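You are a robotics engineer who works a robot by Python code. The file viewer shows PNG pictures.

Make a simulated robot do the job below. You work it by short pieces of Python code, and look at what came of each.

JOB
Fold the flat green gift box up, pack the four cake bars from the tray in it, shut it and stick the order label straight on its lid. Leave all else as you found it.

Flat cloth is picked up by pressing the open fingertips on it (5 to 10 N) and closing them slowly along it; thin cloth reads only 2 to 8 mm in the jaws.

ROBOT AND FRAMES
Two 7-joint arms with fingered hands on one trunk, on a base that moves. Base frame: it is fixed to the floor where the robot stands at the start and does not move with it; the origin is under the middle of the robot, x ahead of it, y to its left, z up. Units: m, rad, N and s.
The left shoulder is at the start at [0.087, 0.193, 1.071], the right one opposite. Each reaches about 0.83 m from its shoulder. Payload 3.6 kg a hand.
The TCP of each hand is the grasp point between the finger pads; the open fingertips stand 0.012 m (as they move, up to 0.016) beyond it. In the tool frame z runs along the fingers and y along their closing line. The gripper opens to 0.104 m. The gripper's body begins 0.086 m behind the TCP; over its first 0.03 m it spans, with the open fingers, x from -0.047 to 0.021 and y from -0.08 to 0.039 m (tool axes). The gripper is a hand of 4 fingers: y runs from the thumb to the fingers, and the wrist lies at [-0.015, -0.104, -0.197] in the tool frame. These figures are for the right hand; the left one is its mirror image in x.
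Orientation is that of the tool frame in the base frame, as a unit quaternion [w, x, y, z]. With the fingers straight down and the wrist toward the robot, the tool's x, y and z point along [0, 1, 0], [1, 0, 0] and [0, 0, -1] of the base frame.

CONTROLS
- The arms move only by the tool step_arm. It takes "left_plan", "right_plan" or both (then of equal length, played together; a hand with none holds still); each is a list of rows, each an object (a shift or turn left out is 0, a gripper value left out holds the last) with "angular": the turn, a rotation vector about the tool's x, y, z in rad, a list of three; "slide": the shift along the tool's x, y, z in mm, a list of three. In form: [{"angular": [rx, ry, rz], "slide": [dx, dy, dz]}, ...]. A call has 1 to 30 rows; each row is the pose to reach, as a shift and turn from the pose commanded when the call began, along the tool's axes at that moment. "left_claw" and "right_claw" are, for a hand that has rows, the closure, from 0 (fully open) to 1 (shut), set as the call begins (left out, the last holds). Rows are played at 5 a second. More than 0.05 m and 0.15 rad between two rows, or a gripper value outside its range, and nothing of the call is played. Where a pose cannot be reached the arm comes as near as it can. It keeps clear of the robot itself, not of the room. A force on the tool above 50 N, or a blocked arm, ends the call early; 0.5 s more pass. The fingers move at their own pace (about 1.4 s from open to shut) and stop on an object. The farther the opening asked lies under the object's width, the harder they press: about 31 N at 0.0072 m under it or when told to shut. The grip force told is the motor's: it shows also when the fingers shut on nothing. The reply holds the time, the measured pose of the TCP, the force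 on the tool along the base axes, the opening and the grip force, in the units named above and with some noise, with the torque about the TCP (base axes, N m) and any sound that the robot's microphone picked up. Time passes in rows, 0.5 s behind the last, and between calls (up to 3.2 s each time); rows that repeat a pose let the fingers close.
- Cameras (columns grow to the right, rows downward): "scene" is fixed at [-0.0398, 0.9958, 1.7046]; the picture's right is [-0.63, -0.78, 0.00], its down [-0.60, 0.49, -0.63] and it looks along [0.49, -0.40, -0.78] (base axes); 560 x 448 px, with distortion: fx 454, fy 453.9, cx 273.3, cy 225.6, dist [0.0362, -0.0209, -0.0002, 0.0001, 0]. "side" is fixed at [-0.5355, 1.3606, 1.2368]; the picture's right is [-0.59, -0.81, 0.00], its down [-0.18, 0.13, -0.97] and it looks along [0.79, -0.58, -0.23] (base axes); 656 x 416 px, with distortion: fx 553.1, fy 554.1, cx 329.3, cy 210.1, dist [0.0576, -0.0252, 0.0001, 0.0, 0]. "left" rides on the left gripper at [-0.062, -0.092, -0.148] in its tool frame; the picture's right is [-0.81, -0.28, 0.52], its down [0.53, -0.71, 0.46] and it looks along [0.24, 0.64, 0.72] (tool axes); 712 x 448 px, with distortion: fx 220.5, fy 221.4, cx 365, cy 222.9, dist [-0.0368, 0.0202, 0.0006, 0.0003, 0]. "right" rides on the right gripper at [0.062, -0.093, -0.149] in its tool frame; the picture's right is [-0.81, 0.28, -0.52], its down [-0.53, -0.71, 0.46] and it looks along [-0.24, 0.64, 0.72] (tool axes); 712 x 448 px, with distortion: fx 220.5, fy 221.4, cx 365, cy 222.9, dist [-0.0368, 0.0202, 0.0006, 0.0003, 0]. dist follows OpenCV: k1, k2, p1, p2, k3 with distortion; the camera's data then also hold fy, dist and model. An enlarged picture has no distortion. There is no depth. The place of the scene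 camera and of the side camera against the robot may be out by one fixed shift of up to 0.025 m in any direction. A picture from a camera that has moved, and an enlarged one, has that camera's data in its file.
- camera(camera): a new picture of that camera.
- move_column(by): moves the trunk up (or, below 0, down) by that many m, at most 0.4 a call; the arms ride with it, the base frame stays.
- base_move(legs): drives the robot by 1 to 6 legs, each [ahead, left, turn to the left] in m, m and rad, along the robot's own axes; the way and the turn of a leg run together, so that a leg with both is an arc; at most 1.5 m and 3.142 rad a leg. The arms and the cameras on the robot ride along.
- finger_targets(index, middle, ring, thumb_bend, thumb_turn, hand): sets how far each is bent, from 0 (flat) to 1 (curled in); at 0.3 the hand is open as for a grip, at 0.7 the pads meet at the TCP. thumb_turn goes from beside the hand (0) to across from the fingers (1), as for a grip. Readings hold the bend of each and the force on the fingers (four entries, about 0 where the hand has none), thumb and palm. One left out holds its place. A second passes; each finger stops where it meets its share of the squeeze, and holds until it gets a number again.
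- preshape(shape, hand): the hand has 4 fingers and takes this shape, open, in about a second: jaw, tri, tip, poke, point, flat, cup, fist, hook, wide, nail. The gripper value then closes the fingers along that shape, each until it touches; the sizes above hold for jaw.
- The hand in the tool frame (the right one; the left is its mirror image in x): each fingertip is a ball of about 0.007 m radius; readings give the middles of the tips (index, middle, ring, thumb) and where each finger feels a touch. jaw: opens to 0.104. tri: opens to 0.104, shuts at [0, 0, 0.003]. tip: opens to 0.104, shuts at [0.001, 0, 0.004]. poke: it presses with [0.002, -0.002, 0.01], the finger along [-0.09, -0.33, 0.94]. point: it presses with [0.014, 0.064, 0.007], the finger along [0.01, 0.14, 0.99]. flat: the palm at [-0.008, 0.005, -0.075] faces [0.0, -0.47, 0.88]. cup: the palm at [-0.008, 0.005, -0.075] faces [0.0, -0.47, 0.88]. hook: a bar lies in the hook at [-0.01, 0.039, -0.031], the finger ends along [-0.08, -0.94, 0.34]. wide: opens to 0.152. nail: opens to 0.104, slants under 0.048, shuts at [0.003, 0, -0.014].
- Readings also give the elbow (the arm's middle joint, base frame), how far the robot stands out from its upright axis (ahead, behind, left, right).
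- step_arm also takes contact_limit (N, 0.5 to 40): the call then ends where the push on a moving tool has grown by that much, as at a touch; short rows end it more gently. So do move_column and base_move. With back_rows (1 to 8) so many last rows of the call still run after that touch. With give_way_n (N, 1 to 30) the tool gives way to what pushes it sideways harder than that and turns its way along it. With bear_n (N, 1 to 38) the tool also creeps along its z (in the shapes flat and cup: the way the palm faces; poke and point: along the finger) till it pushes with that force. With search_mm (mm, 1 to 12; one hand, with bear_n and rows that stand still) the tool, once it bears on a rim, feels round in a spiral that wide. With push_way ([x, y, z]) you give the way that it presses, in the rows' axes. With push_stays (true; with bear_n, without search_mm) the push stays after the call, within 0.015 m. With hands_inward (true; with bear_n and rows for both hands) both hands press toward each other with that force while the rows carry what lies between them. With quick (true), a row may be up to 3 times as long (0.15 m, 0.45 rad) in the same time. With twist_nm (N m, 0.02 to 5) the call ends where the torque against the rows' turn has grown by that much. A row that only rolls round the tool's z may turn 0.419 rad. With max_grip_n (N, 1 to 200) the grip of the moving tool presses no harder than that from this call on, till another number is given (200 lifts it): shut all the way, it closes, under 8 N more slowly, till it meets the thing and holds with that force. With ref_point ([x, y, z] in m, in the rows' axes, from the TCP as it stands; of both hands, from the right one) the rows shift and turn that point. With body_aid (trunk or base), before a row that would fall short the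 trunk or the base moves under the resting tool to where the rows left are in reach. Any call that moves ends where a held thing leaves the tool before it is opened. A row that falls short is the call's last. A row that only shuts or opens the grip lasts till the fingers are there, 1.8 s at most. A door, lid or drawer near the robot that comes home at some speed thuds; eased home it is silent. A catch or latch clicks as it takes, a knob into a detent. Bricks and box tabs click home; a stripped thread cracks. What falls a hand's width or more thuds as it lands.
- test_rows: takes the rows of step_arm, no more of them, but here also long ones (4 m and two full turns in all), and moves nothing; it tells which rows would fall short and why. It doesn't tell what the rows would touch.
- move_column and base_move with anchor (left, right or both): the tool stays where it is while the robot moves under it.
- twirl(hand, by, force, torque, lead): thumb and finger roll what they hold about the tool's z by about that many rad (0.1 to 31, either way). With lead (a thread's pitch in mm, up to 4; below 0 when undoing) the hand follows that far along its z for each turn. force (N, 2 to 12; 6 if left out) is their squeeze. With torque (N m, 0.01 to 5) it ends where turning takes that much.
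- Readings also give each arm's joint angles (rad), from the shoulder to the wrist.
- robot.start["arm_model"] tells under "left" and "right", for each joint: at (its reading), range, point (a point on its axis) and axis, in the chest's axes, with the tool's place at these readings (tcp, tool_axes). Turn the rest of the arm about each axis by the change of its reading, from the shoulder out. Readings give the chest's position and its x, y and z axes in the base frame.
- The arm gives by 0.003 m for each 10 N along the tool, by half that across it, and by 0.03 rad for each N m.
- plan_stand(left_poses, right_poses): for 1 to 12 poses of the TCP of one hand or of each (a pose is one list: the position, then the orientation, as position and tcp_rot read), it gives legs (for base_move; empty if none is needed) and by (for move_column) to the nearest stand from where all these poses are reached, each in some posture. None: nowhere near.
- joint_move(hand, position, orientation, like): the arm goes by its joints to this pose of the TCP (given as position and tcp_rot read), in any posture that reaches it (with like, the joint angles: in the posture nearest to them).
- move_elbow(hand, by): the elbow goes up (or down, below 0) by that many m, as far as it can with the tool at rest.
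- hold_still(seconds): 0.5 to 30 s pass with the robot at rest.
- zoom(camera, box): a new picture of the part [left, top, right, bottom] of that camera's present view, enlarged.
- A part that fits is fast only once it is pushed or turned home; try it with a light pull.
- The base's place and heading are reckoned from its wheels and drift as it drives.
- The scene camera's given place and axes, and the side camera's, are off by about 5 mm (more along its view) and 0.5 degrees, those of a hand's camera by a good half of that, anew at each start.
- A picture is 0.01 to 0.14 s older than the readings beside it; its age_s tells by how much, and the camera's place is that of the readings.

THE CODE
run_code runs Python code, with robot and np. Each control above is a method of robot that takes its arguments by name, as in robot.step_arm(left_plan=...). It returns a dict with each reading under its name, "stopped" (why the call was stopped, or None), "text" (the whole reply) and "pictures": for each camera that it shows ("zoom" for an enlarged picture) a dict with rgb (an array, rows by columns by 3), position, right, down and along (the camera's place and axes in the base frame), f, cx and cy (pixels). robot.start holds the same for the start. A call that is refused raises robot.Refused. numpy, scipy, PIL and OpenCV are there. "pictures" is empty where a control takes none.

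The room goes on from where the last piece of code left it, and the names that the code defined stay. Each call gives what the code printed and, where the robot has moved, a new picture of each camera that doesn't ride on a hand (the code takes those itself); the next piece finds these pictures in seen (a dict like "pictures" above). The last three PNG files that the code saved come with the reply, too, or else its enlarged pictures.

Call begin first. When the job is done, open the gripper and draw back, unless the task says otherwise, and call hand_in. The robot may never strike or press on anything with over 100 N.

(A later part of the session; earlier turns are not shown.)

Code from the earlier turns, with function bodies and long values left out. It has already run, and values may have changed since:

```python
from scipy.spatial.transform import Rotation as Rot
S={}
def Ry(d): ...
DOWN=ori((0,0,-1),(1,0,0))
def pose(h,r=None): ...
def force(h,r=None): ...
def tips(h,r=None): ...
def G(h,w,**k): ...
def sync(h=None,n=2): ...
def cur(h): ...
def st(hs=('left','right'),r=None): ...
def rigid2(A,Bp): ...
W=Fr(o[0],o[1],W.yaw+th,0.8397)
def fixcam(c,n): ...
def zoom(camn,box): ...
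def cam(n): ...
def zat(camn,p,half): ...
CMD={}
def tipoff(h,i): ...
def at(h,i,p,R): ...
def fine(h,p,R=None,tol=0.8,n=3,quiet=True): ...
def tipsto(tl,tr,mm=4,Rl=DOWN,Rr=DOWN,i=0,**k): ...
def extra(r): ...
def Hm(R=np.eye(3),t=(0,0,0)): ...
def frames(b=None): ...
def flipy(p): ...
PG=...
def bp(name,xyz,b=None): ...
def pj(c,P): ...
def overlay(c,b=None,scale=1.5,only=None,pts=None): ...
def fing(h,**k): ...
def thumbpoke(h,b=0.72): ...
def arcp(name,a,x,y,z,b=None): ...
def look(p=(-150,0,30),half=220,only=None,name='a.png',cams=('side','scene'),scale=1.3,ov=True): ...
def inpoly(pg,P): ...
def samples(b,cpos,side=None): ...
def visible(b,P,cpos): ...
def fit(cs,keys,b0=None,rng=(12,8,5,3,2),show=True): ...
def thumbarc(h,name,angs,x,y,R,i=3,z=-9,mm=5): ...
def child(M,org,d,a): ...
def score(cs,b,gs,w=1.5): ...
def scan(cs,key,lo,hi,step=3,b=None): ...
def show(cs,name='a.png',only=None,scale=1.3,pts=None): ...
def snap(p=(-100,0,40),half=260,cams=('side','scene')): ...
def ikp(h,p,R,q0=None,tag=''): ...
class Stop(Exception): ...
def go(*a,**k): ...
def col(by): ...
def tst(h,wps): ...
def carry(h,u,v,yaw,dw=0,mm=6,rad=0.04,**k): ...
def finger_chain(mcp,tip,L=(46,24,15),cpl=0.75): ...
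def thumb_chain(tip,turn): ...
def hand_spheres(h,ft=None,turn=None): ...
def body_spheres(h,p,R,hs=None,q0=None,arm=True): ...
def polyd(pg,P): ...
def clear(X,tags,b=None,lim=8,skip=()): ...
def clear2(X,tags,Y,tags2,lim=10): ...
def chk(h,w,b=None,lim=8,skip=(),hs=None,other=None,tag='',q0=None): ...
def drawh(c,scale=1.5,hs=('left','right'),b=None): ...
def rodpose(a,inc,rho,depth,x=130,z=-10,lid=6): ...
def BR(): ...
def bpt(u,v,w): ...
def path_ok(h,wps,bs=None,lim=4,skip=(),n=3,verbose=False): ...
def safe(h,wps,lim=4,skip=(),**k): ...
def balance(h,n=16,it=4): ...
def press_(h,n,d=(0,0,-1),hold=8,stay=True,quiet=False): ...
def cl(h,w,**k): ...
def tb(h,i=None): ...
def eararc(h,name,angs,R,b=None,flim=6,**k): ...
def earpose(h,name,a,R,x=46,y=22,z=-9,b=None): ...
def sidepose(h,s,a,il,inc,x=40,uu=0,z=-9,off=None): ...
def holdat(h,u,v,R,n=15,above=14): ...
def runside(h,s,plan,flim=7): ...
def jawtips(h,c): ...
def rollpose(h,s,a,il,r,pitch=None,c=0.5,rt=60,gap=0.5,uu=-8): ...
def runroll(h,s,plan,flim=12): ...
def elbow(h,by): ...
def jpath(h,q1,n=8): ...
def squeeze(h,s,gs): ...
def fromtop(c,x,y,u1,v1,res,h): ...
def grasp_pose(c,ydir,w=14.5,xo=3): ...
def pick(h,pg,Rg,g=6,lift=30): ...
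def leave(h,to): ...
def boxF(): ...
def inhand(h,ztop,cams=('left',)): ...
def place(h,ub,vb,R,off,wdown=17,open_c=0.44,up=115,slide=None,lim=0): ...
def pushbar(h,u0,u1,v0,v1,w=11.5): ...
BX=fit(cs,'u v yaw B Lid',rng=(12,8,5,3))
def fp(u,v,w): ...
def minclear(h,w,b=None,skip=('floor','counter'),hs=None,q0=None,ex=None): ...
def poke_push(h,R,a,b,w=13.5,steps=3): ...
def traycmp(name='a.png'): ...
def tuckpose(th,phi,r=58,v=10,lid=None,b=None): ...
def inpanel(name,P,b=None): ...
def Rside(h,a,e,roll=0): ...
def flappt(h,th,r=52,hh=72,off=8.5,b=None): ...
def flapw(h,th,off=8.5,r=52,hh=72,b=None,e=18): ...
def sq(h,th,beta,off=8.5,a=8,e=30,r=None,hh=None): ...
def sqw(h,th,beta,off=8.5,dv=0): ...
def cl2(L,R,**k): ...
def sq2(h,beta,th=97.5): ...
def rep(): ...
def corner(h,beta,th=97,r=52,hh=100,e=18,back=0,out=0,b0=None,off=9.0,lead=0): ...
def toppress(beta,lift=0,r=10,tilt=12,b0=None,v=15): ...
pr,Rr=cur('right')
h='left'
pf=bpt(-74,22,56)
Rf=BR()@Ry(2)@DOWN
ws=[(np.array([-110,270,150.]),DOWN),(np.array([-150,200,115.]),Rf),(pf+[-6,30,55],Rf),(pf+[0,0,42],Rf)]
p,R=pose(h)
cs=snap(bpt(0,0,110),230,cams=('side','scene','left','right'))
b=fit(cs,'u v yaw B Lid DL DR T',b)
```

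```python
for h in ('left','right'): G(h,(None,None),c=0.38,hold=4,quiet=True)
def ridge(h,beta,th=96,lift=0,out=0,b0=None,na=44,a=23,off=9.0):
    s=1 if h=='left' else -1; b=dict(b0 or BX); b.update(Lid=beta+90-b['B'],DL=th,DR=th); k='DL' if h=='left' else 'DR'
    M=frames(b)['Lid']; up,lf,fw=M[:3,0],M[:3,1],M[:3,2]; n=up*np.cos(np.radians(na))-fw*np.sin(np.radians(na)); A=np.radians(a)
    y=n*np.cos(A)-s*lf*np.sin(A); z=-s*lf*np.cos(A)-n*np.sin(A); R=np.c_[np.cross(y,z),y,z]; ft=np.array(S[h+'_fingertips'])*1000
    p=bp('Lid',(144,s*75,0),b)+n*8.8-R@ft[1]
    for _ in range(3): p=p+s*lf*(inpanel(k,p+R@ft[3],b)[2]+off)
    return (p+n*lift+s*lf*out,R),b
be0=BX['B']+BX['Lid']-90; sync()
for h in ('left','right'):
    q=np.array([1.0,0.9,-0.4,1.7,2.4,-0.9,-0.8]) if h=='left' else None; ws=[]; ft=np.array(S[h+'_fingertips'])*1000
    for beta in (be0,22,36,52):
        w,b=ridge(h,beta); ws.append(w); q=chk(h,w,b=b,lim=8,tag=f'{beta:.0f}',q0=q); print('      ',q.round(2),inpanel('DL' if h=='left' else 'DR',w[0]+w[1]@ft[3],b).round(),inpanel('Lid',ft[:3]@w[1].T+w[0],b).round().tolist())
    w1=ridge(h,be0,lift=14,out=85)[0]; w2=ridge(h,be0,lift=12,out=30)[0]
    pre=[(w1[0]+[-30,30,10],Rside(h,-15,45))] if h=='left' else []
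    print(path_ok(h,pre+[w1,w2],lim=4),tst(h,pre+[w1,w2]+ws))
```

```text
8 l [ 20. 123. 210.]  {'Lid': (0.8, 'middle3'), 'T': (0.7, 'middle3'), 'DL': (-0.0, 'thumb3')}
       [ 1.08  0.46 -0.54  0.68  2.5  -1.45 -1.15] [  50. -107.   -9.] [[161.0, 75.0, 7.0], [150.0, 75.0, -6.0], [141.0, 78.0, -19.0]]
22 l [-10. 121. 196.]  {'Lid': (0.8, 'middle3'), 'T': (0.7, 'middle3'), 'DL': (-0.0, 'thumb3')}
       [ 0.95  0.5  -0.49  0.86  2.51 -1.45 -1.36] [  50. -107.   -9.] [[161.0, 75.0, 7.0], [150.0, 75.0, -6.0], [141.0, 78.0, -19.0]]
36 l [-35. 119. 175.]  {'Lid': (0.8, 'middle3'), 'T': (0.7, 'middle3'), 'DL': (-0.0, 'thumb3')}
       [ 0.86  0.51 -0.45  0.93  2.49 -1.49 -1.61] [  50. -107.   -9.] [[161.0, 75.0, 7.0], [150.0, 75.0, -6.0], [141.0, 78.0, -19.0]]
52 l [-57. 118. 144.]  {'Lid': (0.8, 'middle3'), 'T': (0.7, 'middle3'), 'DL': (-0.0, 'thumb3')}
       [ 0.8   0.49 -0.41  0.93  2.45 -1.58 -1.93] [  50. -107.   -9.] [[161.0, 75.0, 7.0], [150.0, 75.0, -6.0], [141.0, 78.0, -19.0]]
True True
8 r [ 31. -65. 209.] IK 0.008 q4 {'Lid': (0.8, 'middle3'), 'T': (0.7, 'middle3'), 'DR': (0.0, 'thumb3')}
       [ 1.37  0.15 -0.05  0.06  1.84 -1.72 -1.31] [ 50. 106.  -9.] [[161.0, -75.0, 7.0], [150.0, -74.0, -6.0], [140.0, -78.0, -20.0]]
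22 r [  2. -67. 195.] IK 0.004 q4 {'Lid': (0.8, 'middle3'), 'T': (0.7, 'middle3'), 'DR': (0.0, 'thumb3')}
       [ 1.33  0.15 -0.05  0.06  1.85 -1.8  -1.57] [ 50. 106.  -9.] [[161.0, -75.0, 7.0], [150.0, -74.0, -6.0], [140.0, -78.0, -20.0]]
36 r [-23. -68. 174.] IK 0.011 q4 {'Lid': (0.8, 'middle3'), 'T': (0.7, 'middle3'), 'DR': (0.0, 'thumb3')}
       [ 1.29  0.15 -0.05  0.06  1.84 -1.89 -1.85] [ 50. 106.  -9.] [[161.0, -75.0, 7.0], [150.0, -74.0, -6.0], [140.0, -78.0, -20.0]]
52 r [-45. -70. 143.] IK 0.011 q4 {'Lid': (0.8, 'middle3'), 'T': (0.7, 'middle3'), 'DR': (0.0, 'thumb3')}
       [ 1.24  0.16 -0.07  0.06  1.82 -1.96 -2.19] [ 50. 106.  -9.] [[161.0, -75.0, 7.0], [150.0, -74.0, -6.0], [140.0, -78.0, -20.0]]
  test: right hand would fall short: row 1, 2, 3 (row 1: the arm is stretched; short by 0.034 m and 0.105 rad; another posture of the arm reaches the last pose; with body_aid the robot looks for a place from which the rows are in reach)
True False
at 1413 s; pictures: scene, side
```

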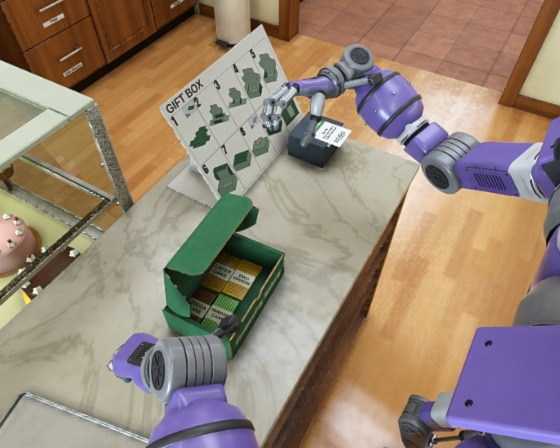

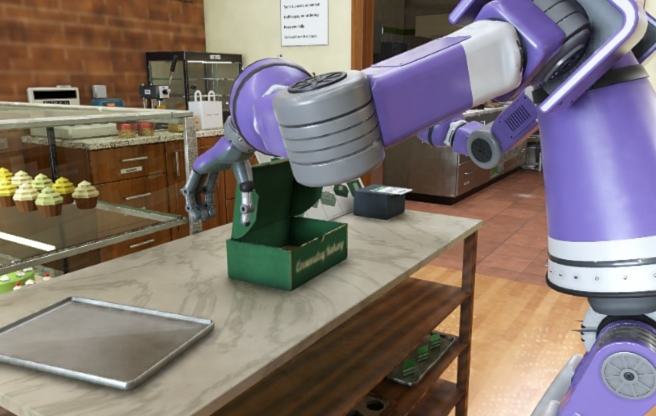

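```python
safe('left',[(np.array([-50,280,285.]),DOWN)],mm=20,quiet=True,hold=1); col(-0.10); st()
def ridge(h,beta,th=96,lift=0,out=0,b0=None,na=44,a=23,off=9.0,sw=10):
    s=1 if h=='left' else -1; b=dict(b0 or BX); b.update(Lid=beta+90-b['B'],DL=th,DR=th); k='DL' if h=='left' else 'DR'
    M=frames(b)['Lid']; up,lf,fw=M[:3,0],M[:3,1],M[:3,2]; n=up*np.cos(np.radians(na))-fw*np.sin(np.radians(na)); A=np.radians(a)
    y=n*np.cos(A)-s*lf*np.sin(A); z=-s*lf*np.cos(A)-n*np.sin(A); R=Rot.from_rotvec(n*np.radians(s*sw)).as_matrix()@np.c_[np.cross(y,z),y,z]; ft=np.array(S[h+'_fingertips'])*1000
    p=bp('Lid',(144,s*75,0),b)+n*8.8-R@ft[1]
    for _ in range(3): p=p+s*lf*(inpanel(k,p+R@ft[3],b)[2]+off)
    return (p+n*lift+s*lf*out,R),b
for h in ('left','right'):
    q=np.array([1.0,0.9,-0.4,1.7,2.4,-0.9,-0.8]) if h=='left' else None; ws=[]; ft=np.array(S[h+'_fingertips'])*1000
    for beta in (be0,22,36,52):
        w,b=ridge(h,beta); ws.append(w); q=chk(h,w,b=b,lim=8,tag=f'{beta:.0f}',q0=q); print('      ',q.round(2),inpanel('DL' if h=='left' else 'DR',w[0]+w[1]@ft[3],b).round(),inpanel('Lid',ft[:3]@w[1].T+w[0],b).round().tolist())
    w1=ridge(h,be0,lift=14,out=85)[0]; w2=ridge(h,be0,lift=12,out=30)[0]
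    pre=[(w1[0]+[-30,30,10],Rside(h,-15,45))] if h=='left' else []
    print(path_ok(h,pre+[w1,w2],lim=4),tst(h,pre+[w1,w2]+ws))
```

```text
chest [-479.   -2.  338.] travel [-0.401, 0.135]
L p[-49.4 280.5 186.8] z[-0.  0. -1.] y[ 1.  0. -0.] F[-0.3 -0.2 -0.1] op 61.5 g 0.0 ff[0.0, 0.0, 0.0, 0.0, 0.0, 0.1] q[ 1.23  1.11 -0.37  2.19  1.05 -1.64  0.72]
R p[  -9.1 -206.9  192.4] z[-0.09  0.82 -0.56] y[0.58 0.51 0.64] F[-0.2 -0.2 -0. ] op 61.8 g 0.1 ff[0.1, 0.0, 0.1, 0.1, 0.1, 0.0] q[ 1.06  0.48  0.18  1.42  1.85 -1.59 -0.52]
8 l [ 17. 122. 211.]  {'Lid': (0.8, 'middle3'), 'T': (0.7, 'middle3'), 'DL': (-0.0, 'thumb3')}
       [ 1.1   0.8  -0.45  1.53  2.44 -0.92 -0.72] [  54. -110.   -9.] [[161.0, 75.0, 7.0], [150.0, 77.0, -6.0], [141.0, 83.0, -19.0]]
22 l [-13. 120. 197.]  {'Lid': (0.8, 'middle3'), 'T': (0.7, 'middle3'), 'DL': (-0.0, 'thumb3')}
       [ 0.94  0.78 -0.33  1.64  2.46 -0.94 -1.  ] [  54. -110.   -9.] [[161.0, 75.0, 7.0], [150.0, 77.0, -6.0], [141.0, 83.0, -19.0]]
36 l [-38. 119. 175.]  {'Lid': (0.8, 'middle3'), 'T': (0.7, 'middle3'), 'DL': (-0.0, 'thumb3')}
       [ 0.8   0.73 -0.22  1.69  2.46 -1.01 -1.28] [  54. -110.   -9.] [[161.0, 75.0, 7.0], [150.0, 77.0, -6.0], [141.0, 83.0, -19.0]]
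52 l [-60. 118. 143.]  {'Lid': (0.8, 'middle3'), 'T': (0.7, 'middle3'), 'DL': (-0.0, 'thumb3')}
       [ 0.69  0.64 -0.14  1.68  2.45 -1.14 -1.61] [  54. -110.   -9.] [[161.0, 75.0, 7.0], [150.0, 77.0, -6.0], [141.0, 83.0, -19.0]]
True True
8 r [ 29. -65. 211.]  {'Lid': (0.8, 'middle3'), 'T': (0.7, 'middle3'), 'DR': (-0.0, 'thumb3')}
       [ 1.14  0.21  0.02  1.39  1.77 -1.39 -0.49] [ 54. 110.  -9.] [[161.0, -74.0, 7.0], [150.0, -76.0, -6.0], [141.0, -83.0, -19.0]]
22 r [ -1. -67. 196.]  {'Lid': (0.8, 'middle3'), 'T': (0.7, 'middle3'), 'DR': (-0.0, 'thumb3')}
       [ 1.02  0.19  0.07  1.5   1.82 -1.42 -0.72] [ 54. 110.  -9.] [[161.0, -74.0, 7.0], [150.0, -76.0, -6.0], [141.0, -83.0, -19.0]]
36 r [-26. -68. 174.]  {'Lid': (0.8, 'middle3'), 'T': (0.7, 'middle3'), 'DR': (-0.0, 'thumb3')}
       [ 0.92  0.16  0.12  1.56  1.87 -1.47 -1.  ] [ 54. 110.  -9.] [[161.0, -74.0, 7.0], [150.0, -76.0, -6.0], [141.0, -83.0, -19.0]]
52 r [-48. -70. 143.]  {'Lid': (0.8, 'middle3'), 'T': (0.7, 'middle3'), 'DR': (-0.0, 'thumb3')}
       [ 0.84  0.13  0.16  1.56  1.93 -1.57 -1.35] [ 54. 110.  -9.] [[161.0, -74.0, 7.0], [150.0, -76.0, -6.0], [141.0, -83.0, -19.0]]
True True
at 1417 s; pictures: scene, side
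```

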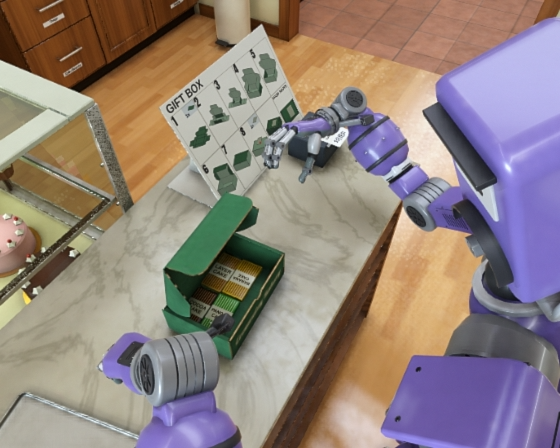

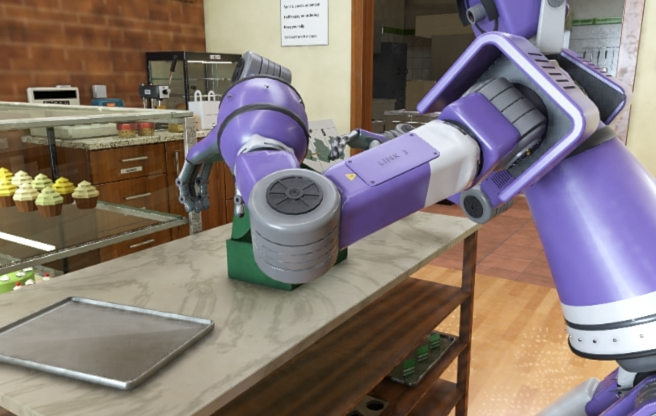

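```python
KW=dict(na=37,sw=8,a=24)
sync(); B0=dict(BX)
for h in ('left','right'):
    w1=ridge(h,be0,lift=12,out=85,**KW)[0]; w2=ridge(h,be0,lift=8,out=34,**KW)[0]
    pre=[(w1[0]+[-30,30,10],Rside(h,-15,45))] if h=='left' else []
    safe(h,pre+[w1,w2],mm=10,rad=0.07,quiet=True,hold=1); fine(h,*w2)
cs=snap(bpt(20,0,140),210,cams=('side','scene','left','right')); b=fit(cs,'u v yaw B Lid DL DR T'); BX.update(b); show(cs,'a.png',only=('T','Lid','DL','DR','B'),scale=1.1)
for h,k in (('left','DL'),('right','DR')): print(inpanel(k,tips(h)[3]).round(1),inpanel('Lid',tips(h)[:3]).round(1).tolist(),(W.l(S[h+'_elbow'])*1000).round())
```

```text
fit u=0.2(0.1) v=29.0(0.2) yaw=3.7(0.1) B=92.0(0.4) Lid=7.8(0.6) DL=75.9(0.4) DR=73.7(0.5) T=71.0(0.8) n [92, 181, 106, 96] med 0.52
[  51.1 -112.3  -25.8] [[167.6, 107.5, 1.1], [157.8, 109.5, -12.8], [150.3, 115.2, -26.3]] [-280.  324.  108.]
[ 54.7 111.9 -25.3] [[167.8, -109.9, 2.7], [158.5, -111.0, -11.2], [149.8, -117.2, -25.1]] [-242. -272.  118.]
at 1432 s; pictures: scene, side, a.png
```

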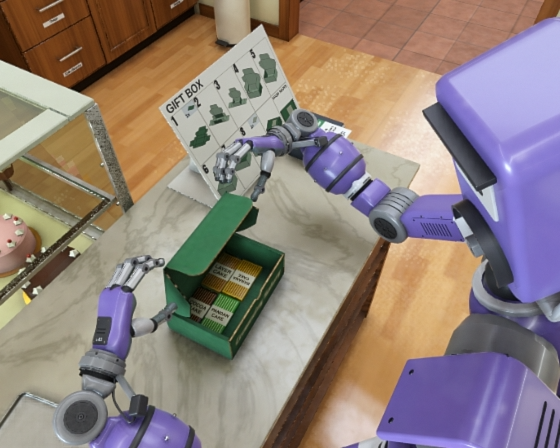

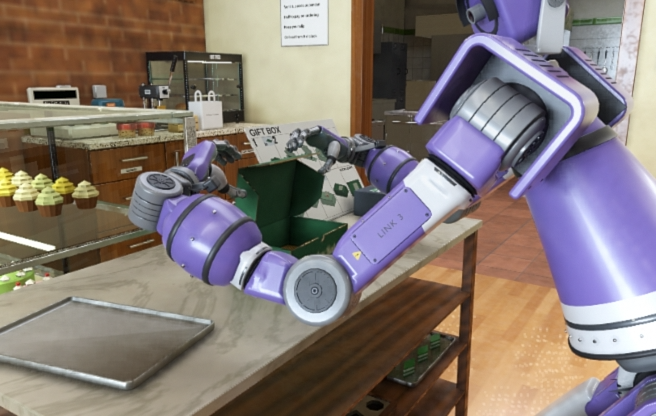

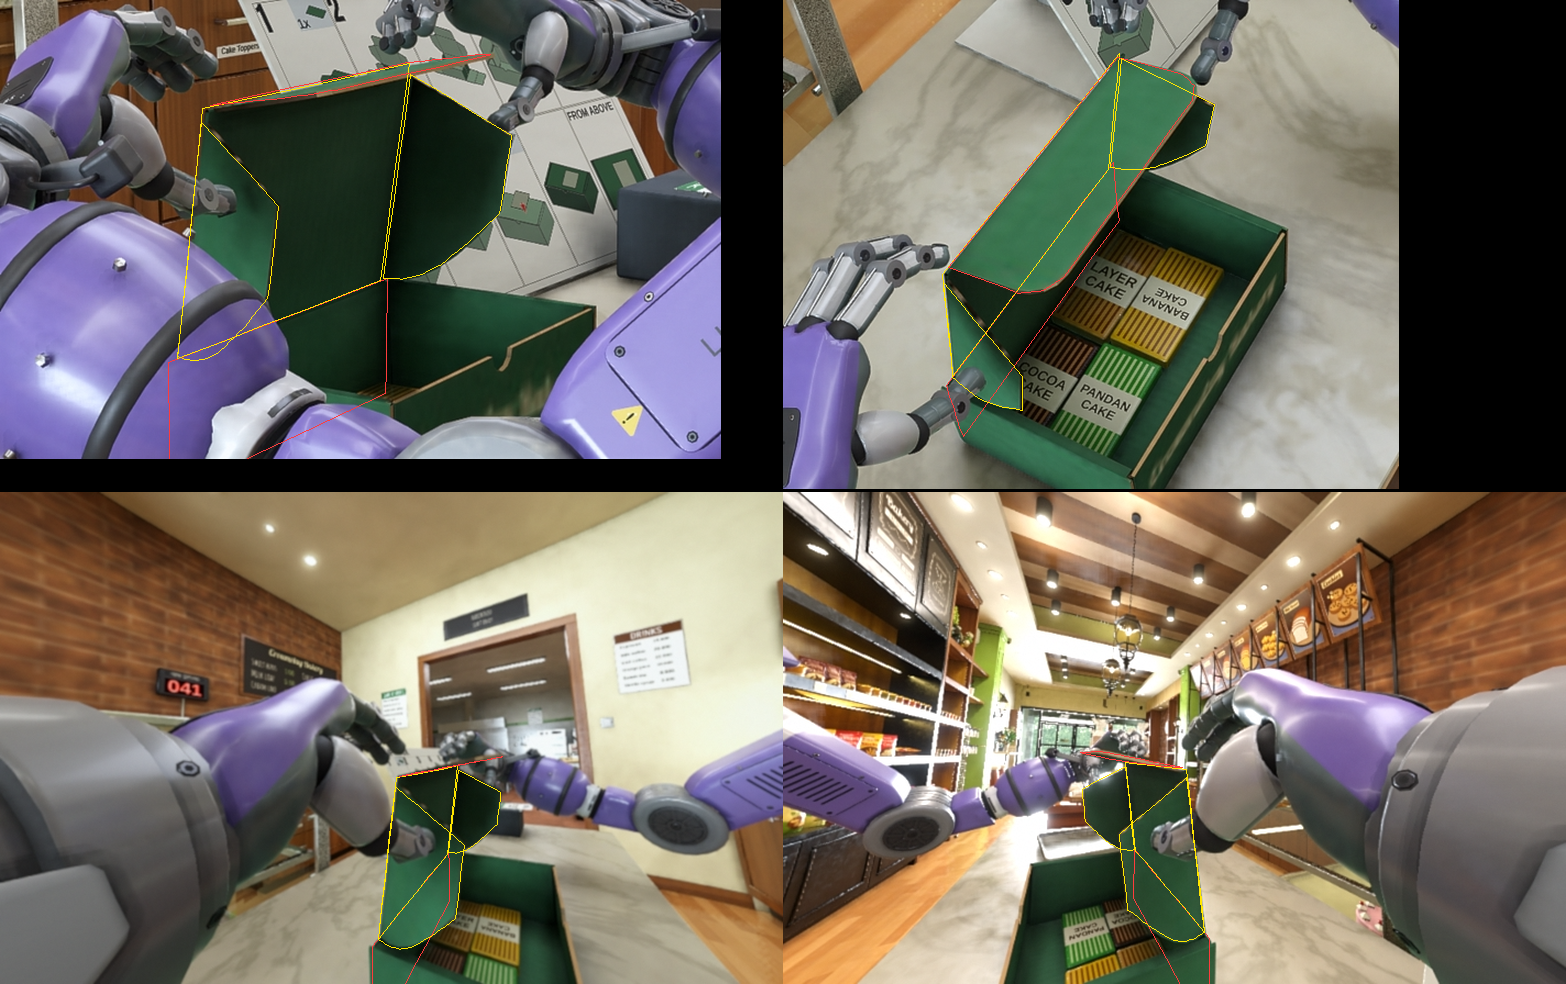

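```python
B0=dict(BX,v=28.3,B=93); BX['v']=28.3
def armclear():
    o=[]
    for h in ('left','right'):
        X,tags,_=body_spheres(h,*pose(h)); c=clear(X,tags,None,60,tuple(PG)); o.append((h[0],(W.l(S[h+'_elbow'])*1000).round().tolist(),c))
    print('    ',o)
def both(beta,**k):
    cl2(ridge('left',beta,b0=B0,**KW,**k)[0],ridge('right',beta,b0=B0,**KW,**k)[0],mm=2.5,rad=0.03); rep()
both(9.5,lift=5,out=16); both(9.5,lift=3,out=1); armclear()
for beta in (11,16,23,30):
    both(beta)
    if max(force('left')[2],force('right')[2])>6: break
armclear()
cs=snap(bpt(0,0,120),210,cams=('side','scene','left','right')); b=dict(BX,DL=96,DR=96); b=scan(cs,'Lid',10,36,2,b); b=fit(cs,'u v yaw B Lid DL DR T',b); BX.update(b); show(cs,'a.png',only=('T','Lid','DL','DR','B','F'),scale=1.1)
for h,k in (('left','DL'),('right','DR')): print(inpanel(k,tips(h)[3]).round(1),inpanel('Lid',tips(h)[:3]).round(1).tolist())
```

```text
L [  5.  121.9 179.2] [0.1, 0.1, 0.1, 0.0, 0.5] [0.1 0.6 0.5]  R [   8.  -122.8  176.3] [0.0, 0.0, 0.0, 0.1, 0.3] [0.6 0.3 0.2]
L [  6.8 109.6 176. ] [0.0, 0.1, 0.1, 0.0, 1.1] [-0.7  1.1  0.5]  R [   5.1 -109.4  176.7] [0.1, 0.0, 0.0, 0.0, 0.9] [ 0.2 -0.1 -0.3]
     [('l', [-283.0, 312.0, 96.0], {'counter': (58.7, 'forearm')}), ('r', [-249.0, -267.0, 110.0], {'counter': (54.2, 'forearm')})]
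L [  2.7 107.7 174.3] [0.1, 0.1, 0.0, 0.0, 0.9] [0.1 1.1 0. ]  R [   3.2 -107.   174. ] [0.0, 0.0, 0.1, 0.1, 0.8] [ 0.3 -0.7  0. ]
L [ -4.1 105.2 167.3] [0.0, 0.0, 0.0, 0.1, 1.1] [1.  2.  0.8]  R [  -5.7 -106.3  163.7] [0.1, 0.4, 0.0, 0.1, 1.0] [ 0.3 -1.1  0.5]
L [-15.1 108.9 156.2] [0.0, 0.1, 0.1, 0.0, 0.8] [-0.3  0.  -1.4]  R [ -15.3 -106.5  158.5] [0.8, 1.6, 0.0, 0.1, 0.8] [ 0.2 -0.2  3.4]
L [-25.7 107.5 145.5] [0.1, 0.4, 0.0, 0.1, 0.9] [-0.6  0.6  0.1]  R [ -25.6 -108.   146.2] [0.0, 0.8, 0.1, 0.1, 0.6] [ 0.5 -0.1  0.4]
     [('l', [-322.0, 295.0, 65.0], {'counter': (53.9, 'forearm')}), ('r', [-291.0, -260.0, 77.0], {'counter': (45.1, 'forearm')})]
fit u=-0.8(0.2) v=29.1(0.2) yaw=4.0(0.1) B=91.9(0.3) Lid=25.7(0.5) DL=99.0(0.8) DR=88.8(0.6) T=71.8(0.5) n [123, 136, 82, 48] med 0.49
[  53.5 -101.5  -11.8] [[160.6, 73.6, 16.7], [152.3, 74.8, 1.6], [145.3, 81.3, -11.8]]
[ 55.9 102.6  -4.1] [[159.1, -78.9, 20.5], [151.6, -80.2, 3.5], [139.2, -88.1, -5.7]]
at 1443 s; pictures: scene, side, a.png
```

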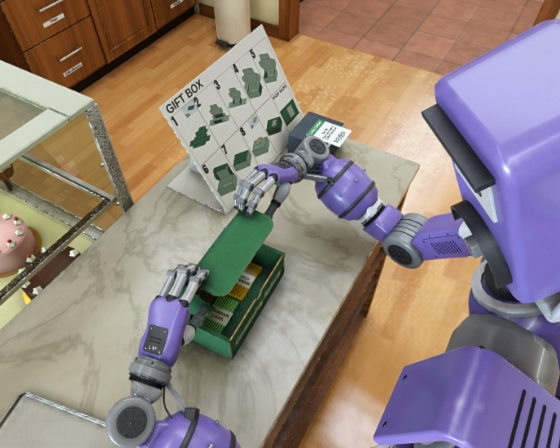

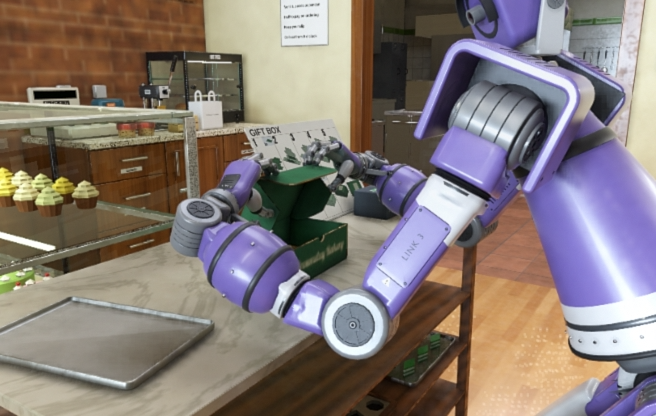

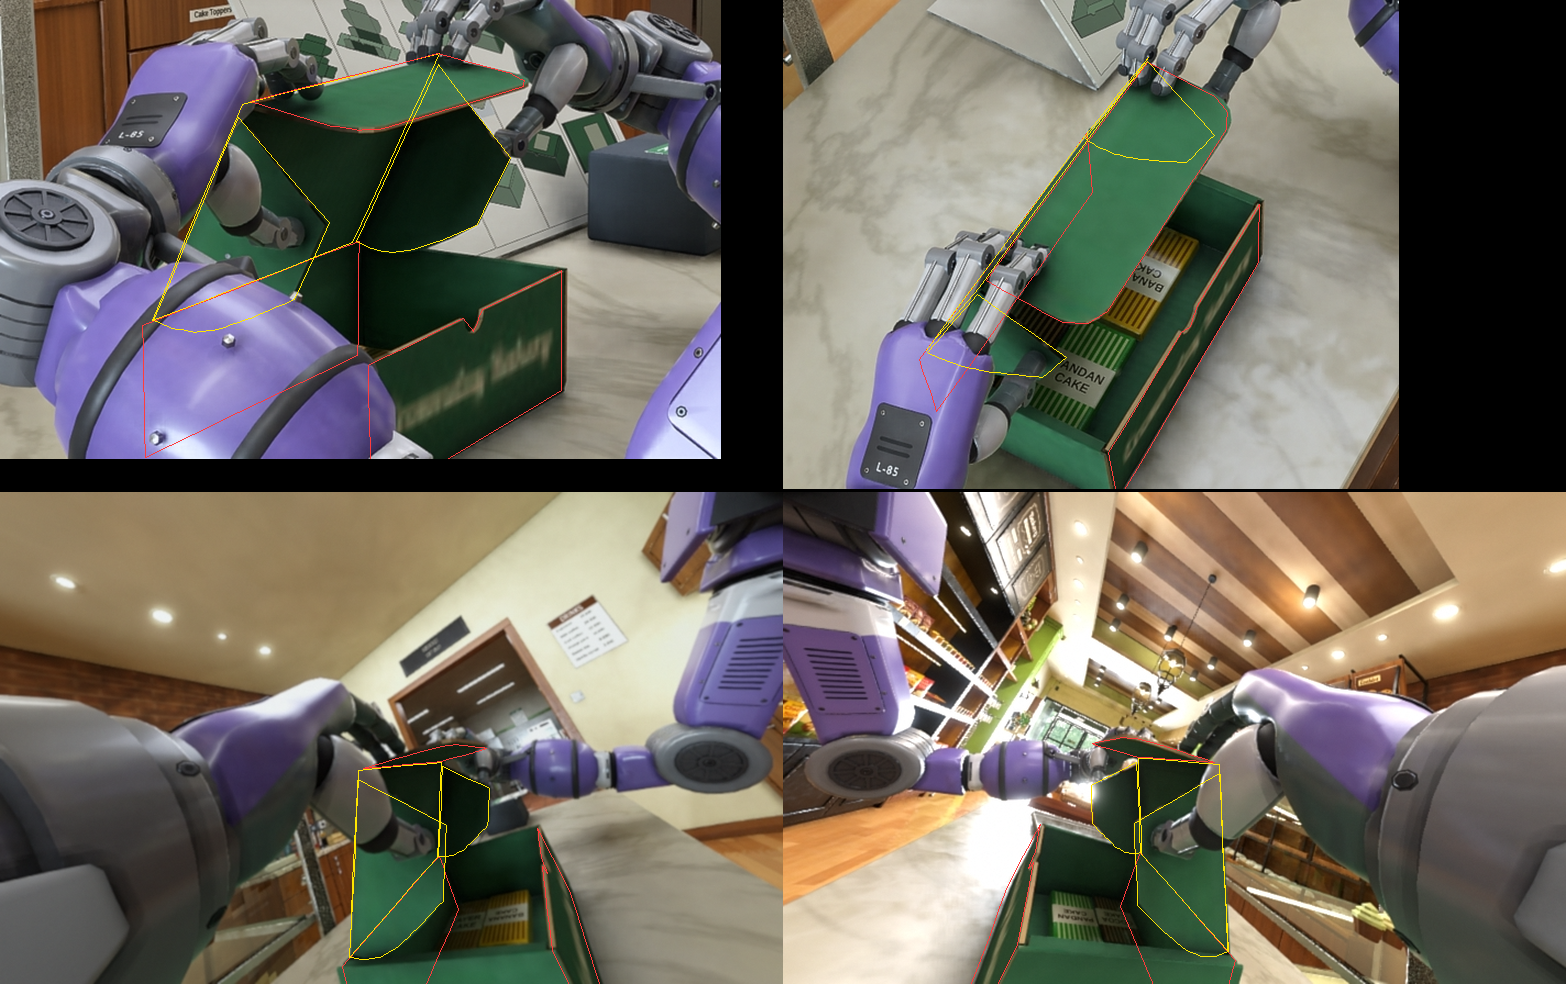

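```python
B0=dict(B0,u=3,yaw=3.9)
for beta in (36,42,48,53):
    both(beta)
    if max(force('left')[2],force('right')[2])>6: break
armclear()
cs=snap(bpt(-10,0,100),210,cams=('side','scene','left','right')); b=dict(BX,DL=95,DR=94); b=scan(cs,'Lid',36,56,2,b); b=fit(cs,'u v yaw B Lid DL DR T',b); BX.update(b); show(cs,'a.png',only=('T','Lid','DL','DR','B','F'),scale=1.1)
for h,k in (('left','DL'),('right','DR')): print(inpanel(k,tips(h)[3]).round(1),inpanel('Lid',tips(h)[:3]).round(1).tolist())
```

```text
L [-29.6 106.7 134.9] [0.0, 2.6, 0.0, 0.1, 0.7] [-1.5  2.4  2.4]  R [ -27.  -110.4  138.8] [0.8, 2.2, 0.1, 0.0, 0.8] [-0.8 -1.8  2.6]
L [-32.  105.9 124.7] [0.1, 2.7, 0.0, 0.0, 0.9] [-1.4  0.3  1. ]  R [ -32.1 -109.3  125.6] [0.8, 2.8, 0.0, 0.0, 0.9] [-2.5 -2.4  3.1]
L [-35.3 104.4 113.3] [0.0, 1.9, 0.0, 0.0, 1.0] [-0.9  1.6  1.3]  R [ -36.7 -108.4  113.8] [0.7, 2.8, 0.0, 0.0, 0.8] [-1.3 -2.5  2.7]
L [-36.8 107.8 102.7] [0.1, 0.8, 0.0, 0.1, 0.9] [0.4 0.6 0.1]  R [ -37.9 -106.7  103.3] [0.5, 2.5, 0.1, 0.0, 0.6] [-1.3 -1.3  1.7]
     [('l', [-355.0, 278.0, 47.0], {'counter': (23.6, 'forearm'), 'tray': (50.7, 'forearm')}), ('r', [-316.0, -264.0, 59.0], {'counter': (28.9, 'forearm')})]
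fit u=2.2(0.3) v=30.6(0.3) yaw=2.9(0.1) B=91.4(0.4) Lid=49.6(0.5) DL=99.9(0.9) DR=91.7(1.5) T=71.7(0.5) n [103, 100, 86, 60] med 0.54
[  53.5 -102.3  -11.6] [[159.9, 72.1, 16.3], [151.5, 74.4, 2.7], [144.5, 80.6, -11.9]]
[ 52.3 100.3  -6.8] [[158.2, -77.3, 15.8], [150.3, -78.4, 0.2], [137.6, -86.8, -9.4]]
at 1450 s; pictures: scene, side, a.png
```

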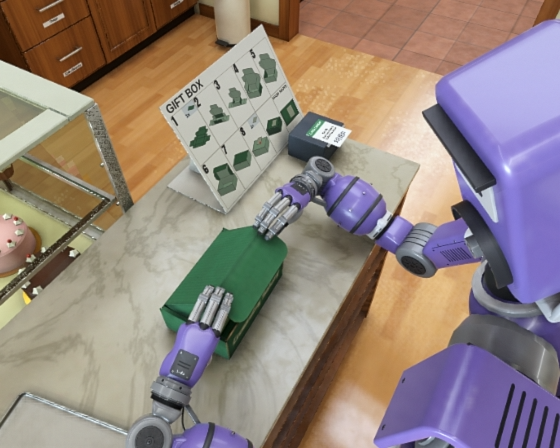

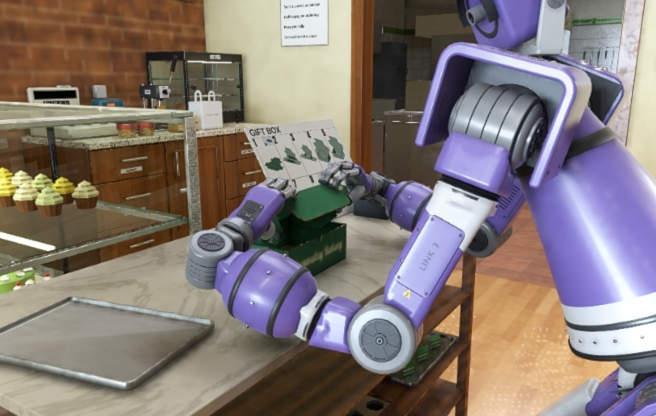

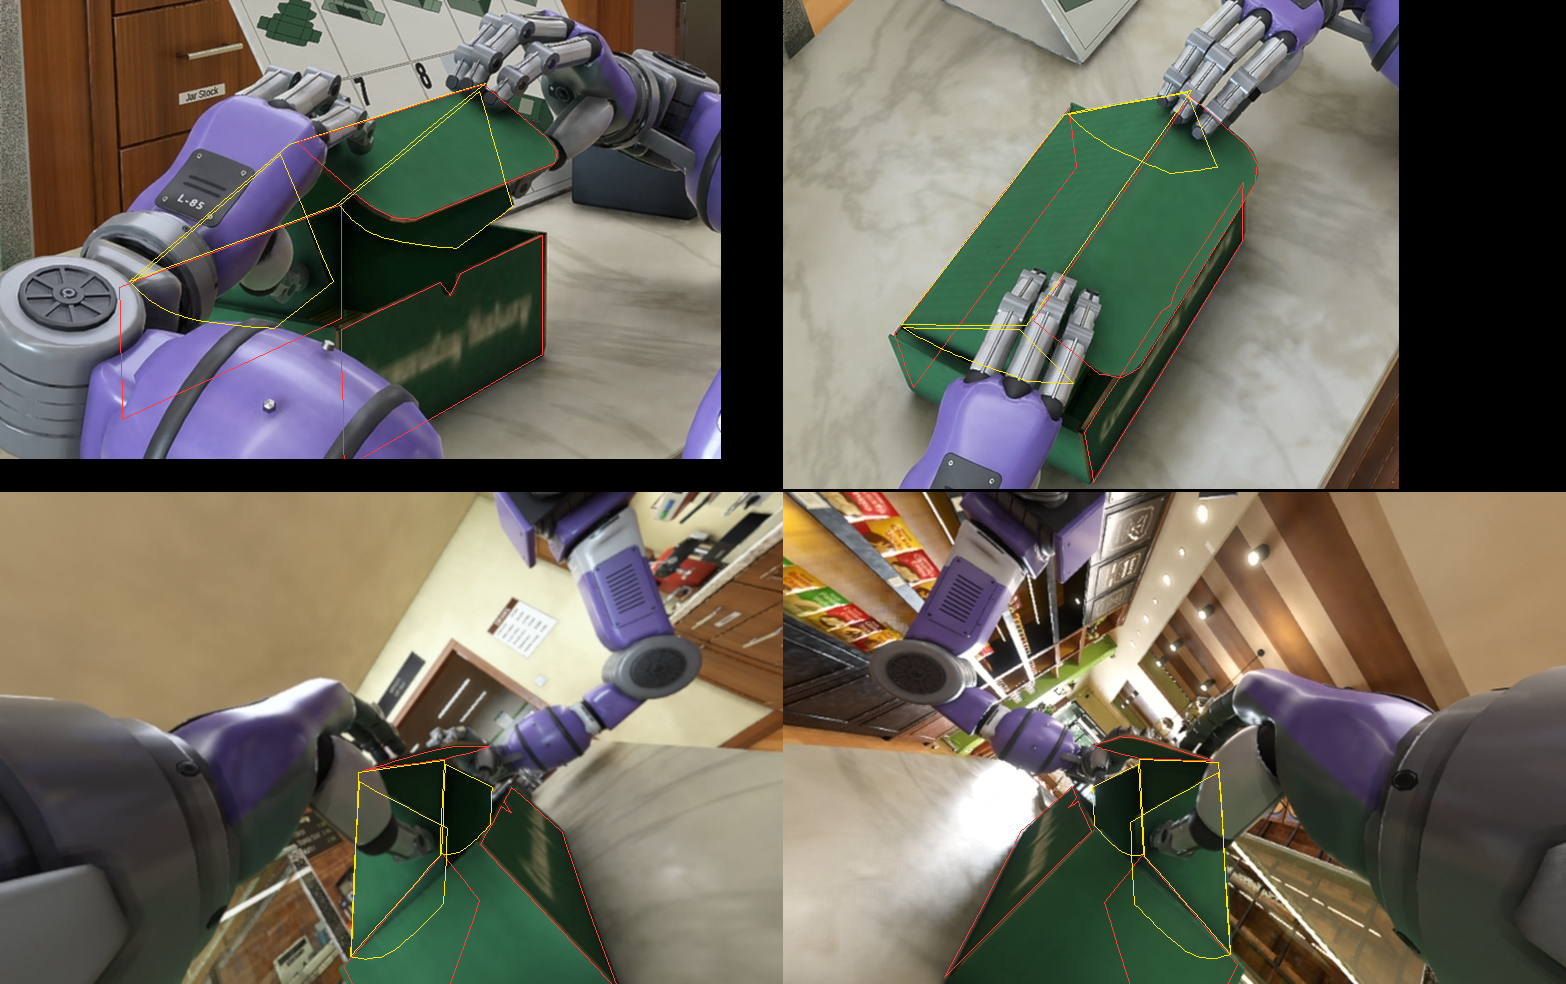

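```python
def ridge2(h,beta,a,na,lift=0,b0=None,vf=77,sw=8):
    s=1 if h=='left' else -1; b=dict(b0 or BX); b.update(Lid=beta+90-b['B'],DL=89,DR=89)
    M=frames(b)['Lid']; up,lf,fw=M[:3,0],M[:3,1],M[:3,2]; n=up*np.cos(np.radians(na))-fw*np.sin(np.radians(na)); A=np.radians(a)
    y=n*np.cos(A)-s*lf*np.sin(A); z=-s*lf*np.cos(A)-n*np.sin(A); R=Rot.from_rotvec(n*np.radians(s*sw)).as_matrix()@np.c_[np.cross(y,z),y,z]; ft=np.array(S[h+'_fingertips'])*1000
    return (bp('Lid',(144,s*vf,0),b)+n*(8.3+lift)-R@ft[1],R),b
B0=dict(BX,u=2,v=29.8,B=92)
plan=[(53,32,41),(55,42,45),(61,44,52),(67,44,58)]
for h in ('left','right'):
    q=None
    for beta,a,na in plan:
        w,b=ridge2(h,beta,a,na,b0=B0); q=chk(h,w,b=b,lim=25,q0=q,skip=('Lid','T','DL','DR','FL','FR','PL','PR','IL','IR'),tag=str(beta))
    print(tst(h,[ridge2(h,*x,b0=B0)[0] for x in plan]))
for x in plan:
    cl2(ridge2('left',*x,b0=B0)[0],ridge2('right',*x,b0=B0)[0],mm=2.5,rad=0.03); rep()
    if max(force('left')[2],force('right')[2])>7: break
armclear()
cs=snap(bpt(-20,0,90),210,cams=('side','scene','left','right')); b=dict(BX,DL=89,DR=89); b=scan(cs,'Lid',50,70,2,b); b=fit(cs,'u v yaw B Lid T',b); BX.update(b); show(cs,'a.png',only=('T','Lid','DL','DR','B','F'),scale=1.1)
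```

```text
53 l [-55. 127. 144.]  {'SL': (19.5, 'thumb3')}
55 l [-60. 131. 145.]  {}
61 l [-69. 132. 133.]  {'F': (24.1, 'thumb3'), 'SL': (17.0, 'thumb3')}
67 l [-76. 131. 120.]  {'F': (14.9, 'thumb3'), 'SL': (7.7, 'thumb3')}
True
53 r [-45. -72. 144.]  {'SR': (18.9, 'thumb3')}
55 r [-50. -77. 145.]  {}
61 r [-59. -78. 133.]  {'F': (23.0, 'thumb3'), 'SR': (16.6, 'thumb3')}
67 r [-66. -78. 120.]  {'F': (14.0, 'thumb3'), 'SR': (7.7, 'thumb3')}
True
L [-48.5 115.1 109. ] [0.1, 0.0, 0.0, 0.0, 0.1] [ 0.3 -0.7  0.3]  R [ -48.9 -119.   106.9] [0.1, 1.4, 0.1, 0.0, 0.1] [ 0.5 -0.2  1.3]
L [-54.  128.4 114.3] [0.0, 0.1, 0.0, 0.0, 0.1] [-0.1  1.   0.3]  R [ -52.9 -130.   112.8] [0.0, 3.6, 0.0, 0.0, 0.0] [-1.9  0.7  3.8]
L [-65.2 128.8 100.8] [0.0, 0.1, 0.0, 0.0, 0.0] [0.6 0.3 0.5]  R [ -65.2 -130.6   99.6] [0.0, 2.1, 0.0, 0.0, 0.1] [-0.4 -0.9  2.4]
L [-71.8 131.5  87.5] [0.0, 2.4, 0.0, 0.1, 0.0] [-1.4 -0.9  2.4]  R [ -73.5 -131.3   89.3] [0.0, 0.0, 0.0, 0.0, 0.0] [0.7 0.3 0.3]
     [('l', [-374.0, 326.0, 56.0], {}), ('r', [-345.0, -312.0, 61.0], {'counter': (58.1, 'forearm')})]
fit u=2.7(0.2) v=30.7(0.2) yaw=3.6(0.1) B=92.1(0.6) Lid=62.6(0.8) T=73.6(0.9) n [62, 75, 118, 103] med 0.62
at 1458 s; pictures: scene, side, a.png
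```

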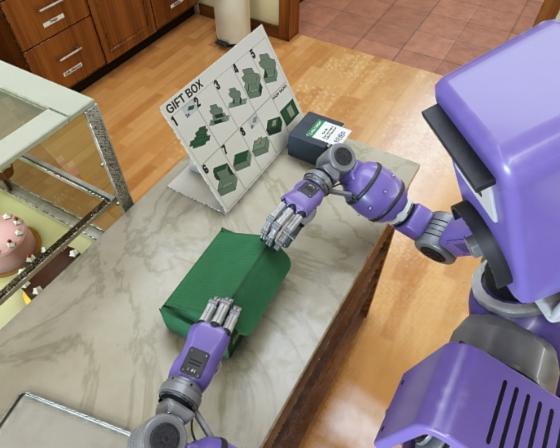

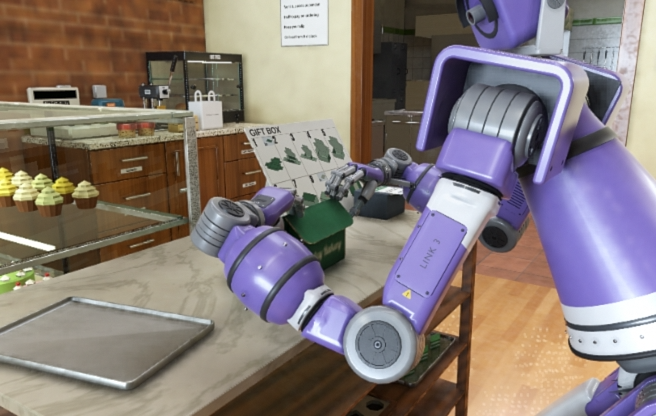

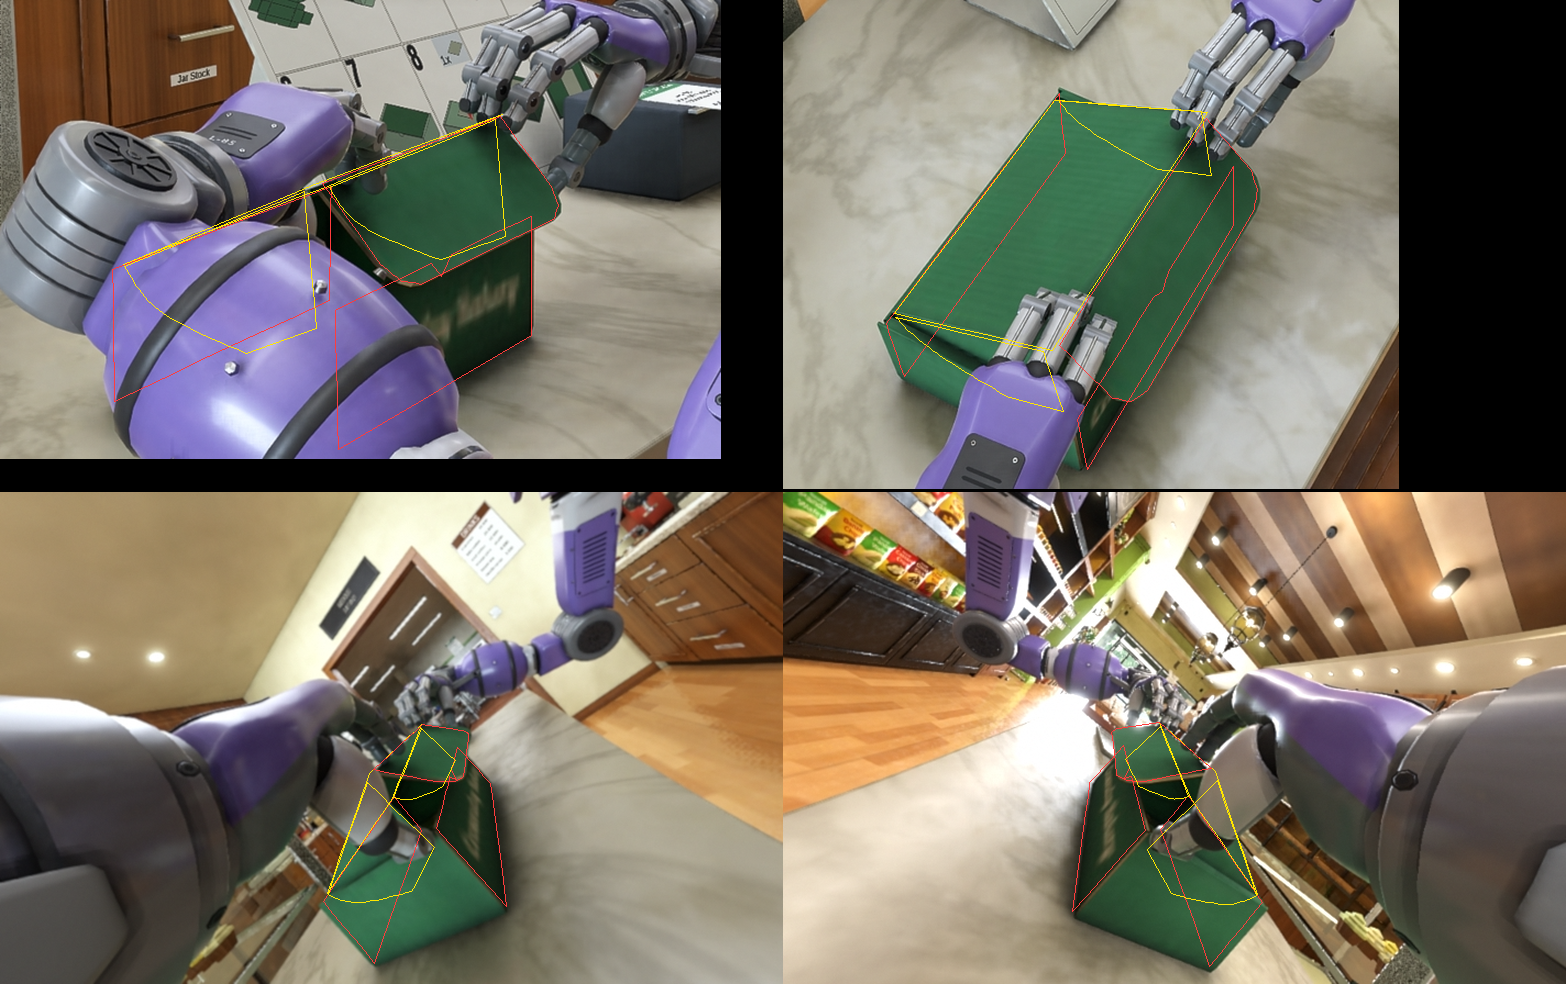

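```python
for x,lift in (((60,44,52),3),((52,44,45),6),((45,44,40),14)):
    cl2(ridge2('left',*x,lift=lift,b0=B0)[0],ridge2('right',*x,lift=lift,b0=B0)[0],mm=3,rad=0.03); rep()
pl,Rl=pose('left'); pr,Rr=pose('right')
cl2([(pl+[10,20,25],Rl),(pl+[20,90,40],Rl)],[(pr+[10,-20,25],Rr),(pr+[20,-80,40],Rr)],mm=8)
cs=snap(bpt(-10,0,100),210,cams=('side','scene','left','right')); b=dict(BX,DL=89,DR=89); b=scan(cs,'Lid',20,66,2,b); b=fit(cs,'u v yaw B Lid T DL DR',b); BX.update(b); show(cs,'a.png',only=('T','Lid','DL','DR','B','F'),scale=1.1)
```

```text
L [-63.5 130.6 106.6] [0.0, 0.2, 0.1, 0.0, 0.0] [-0.5  0.5 -0.1]  R [ -67.6 -129.7  107. ] [0.0, 0.1, 0.1, 0.0, 0.0] [-0.8  0.2  0.1]
L [-53.3 132.7 126.2] [0.1, 0.1, 0.1, 0.1, 0.0] [ 0.3  0.6 -0.4]  R [ -56.7 -131.   125.2] [0.1, 0.0, 0.0, 0.0, 0.1] [ 0.3 -0.6  0.6]
L [-42.9 129.8 148.4] [0.0, 0.1, 0.1, 0.0, 0.0] [ 0.1 -0.   0.1]  R [ -47.9 -130.   149.7] [0.1, 0.0, 0.1, 0.0, 0.0] [-1.  -0.7  0.3]
fit u=5.3(0.1) v=32.2(0.2) yaw=3.3(0.1) B=91.8(0.2) Lid=54.1(0.3) T=70.0(0.4) DL=90.9(0.7) DR=87.7(1.1) n [97, 110, 109, 98] med 0.49
at 1468 s; pictures: scene, side, a.png
```

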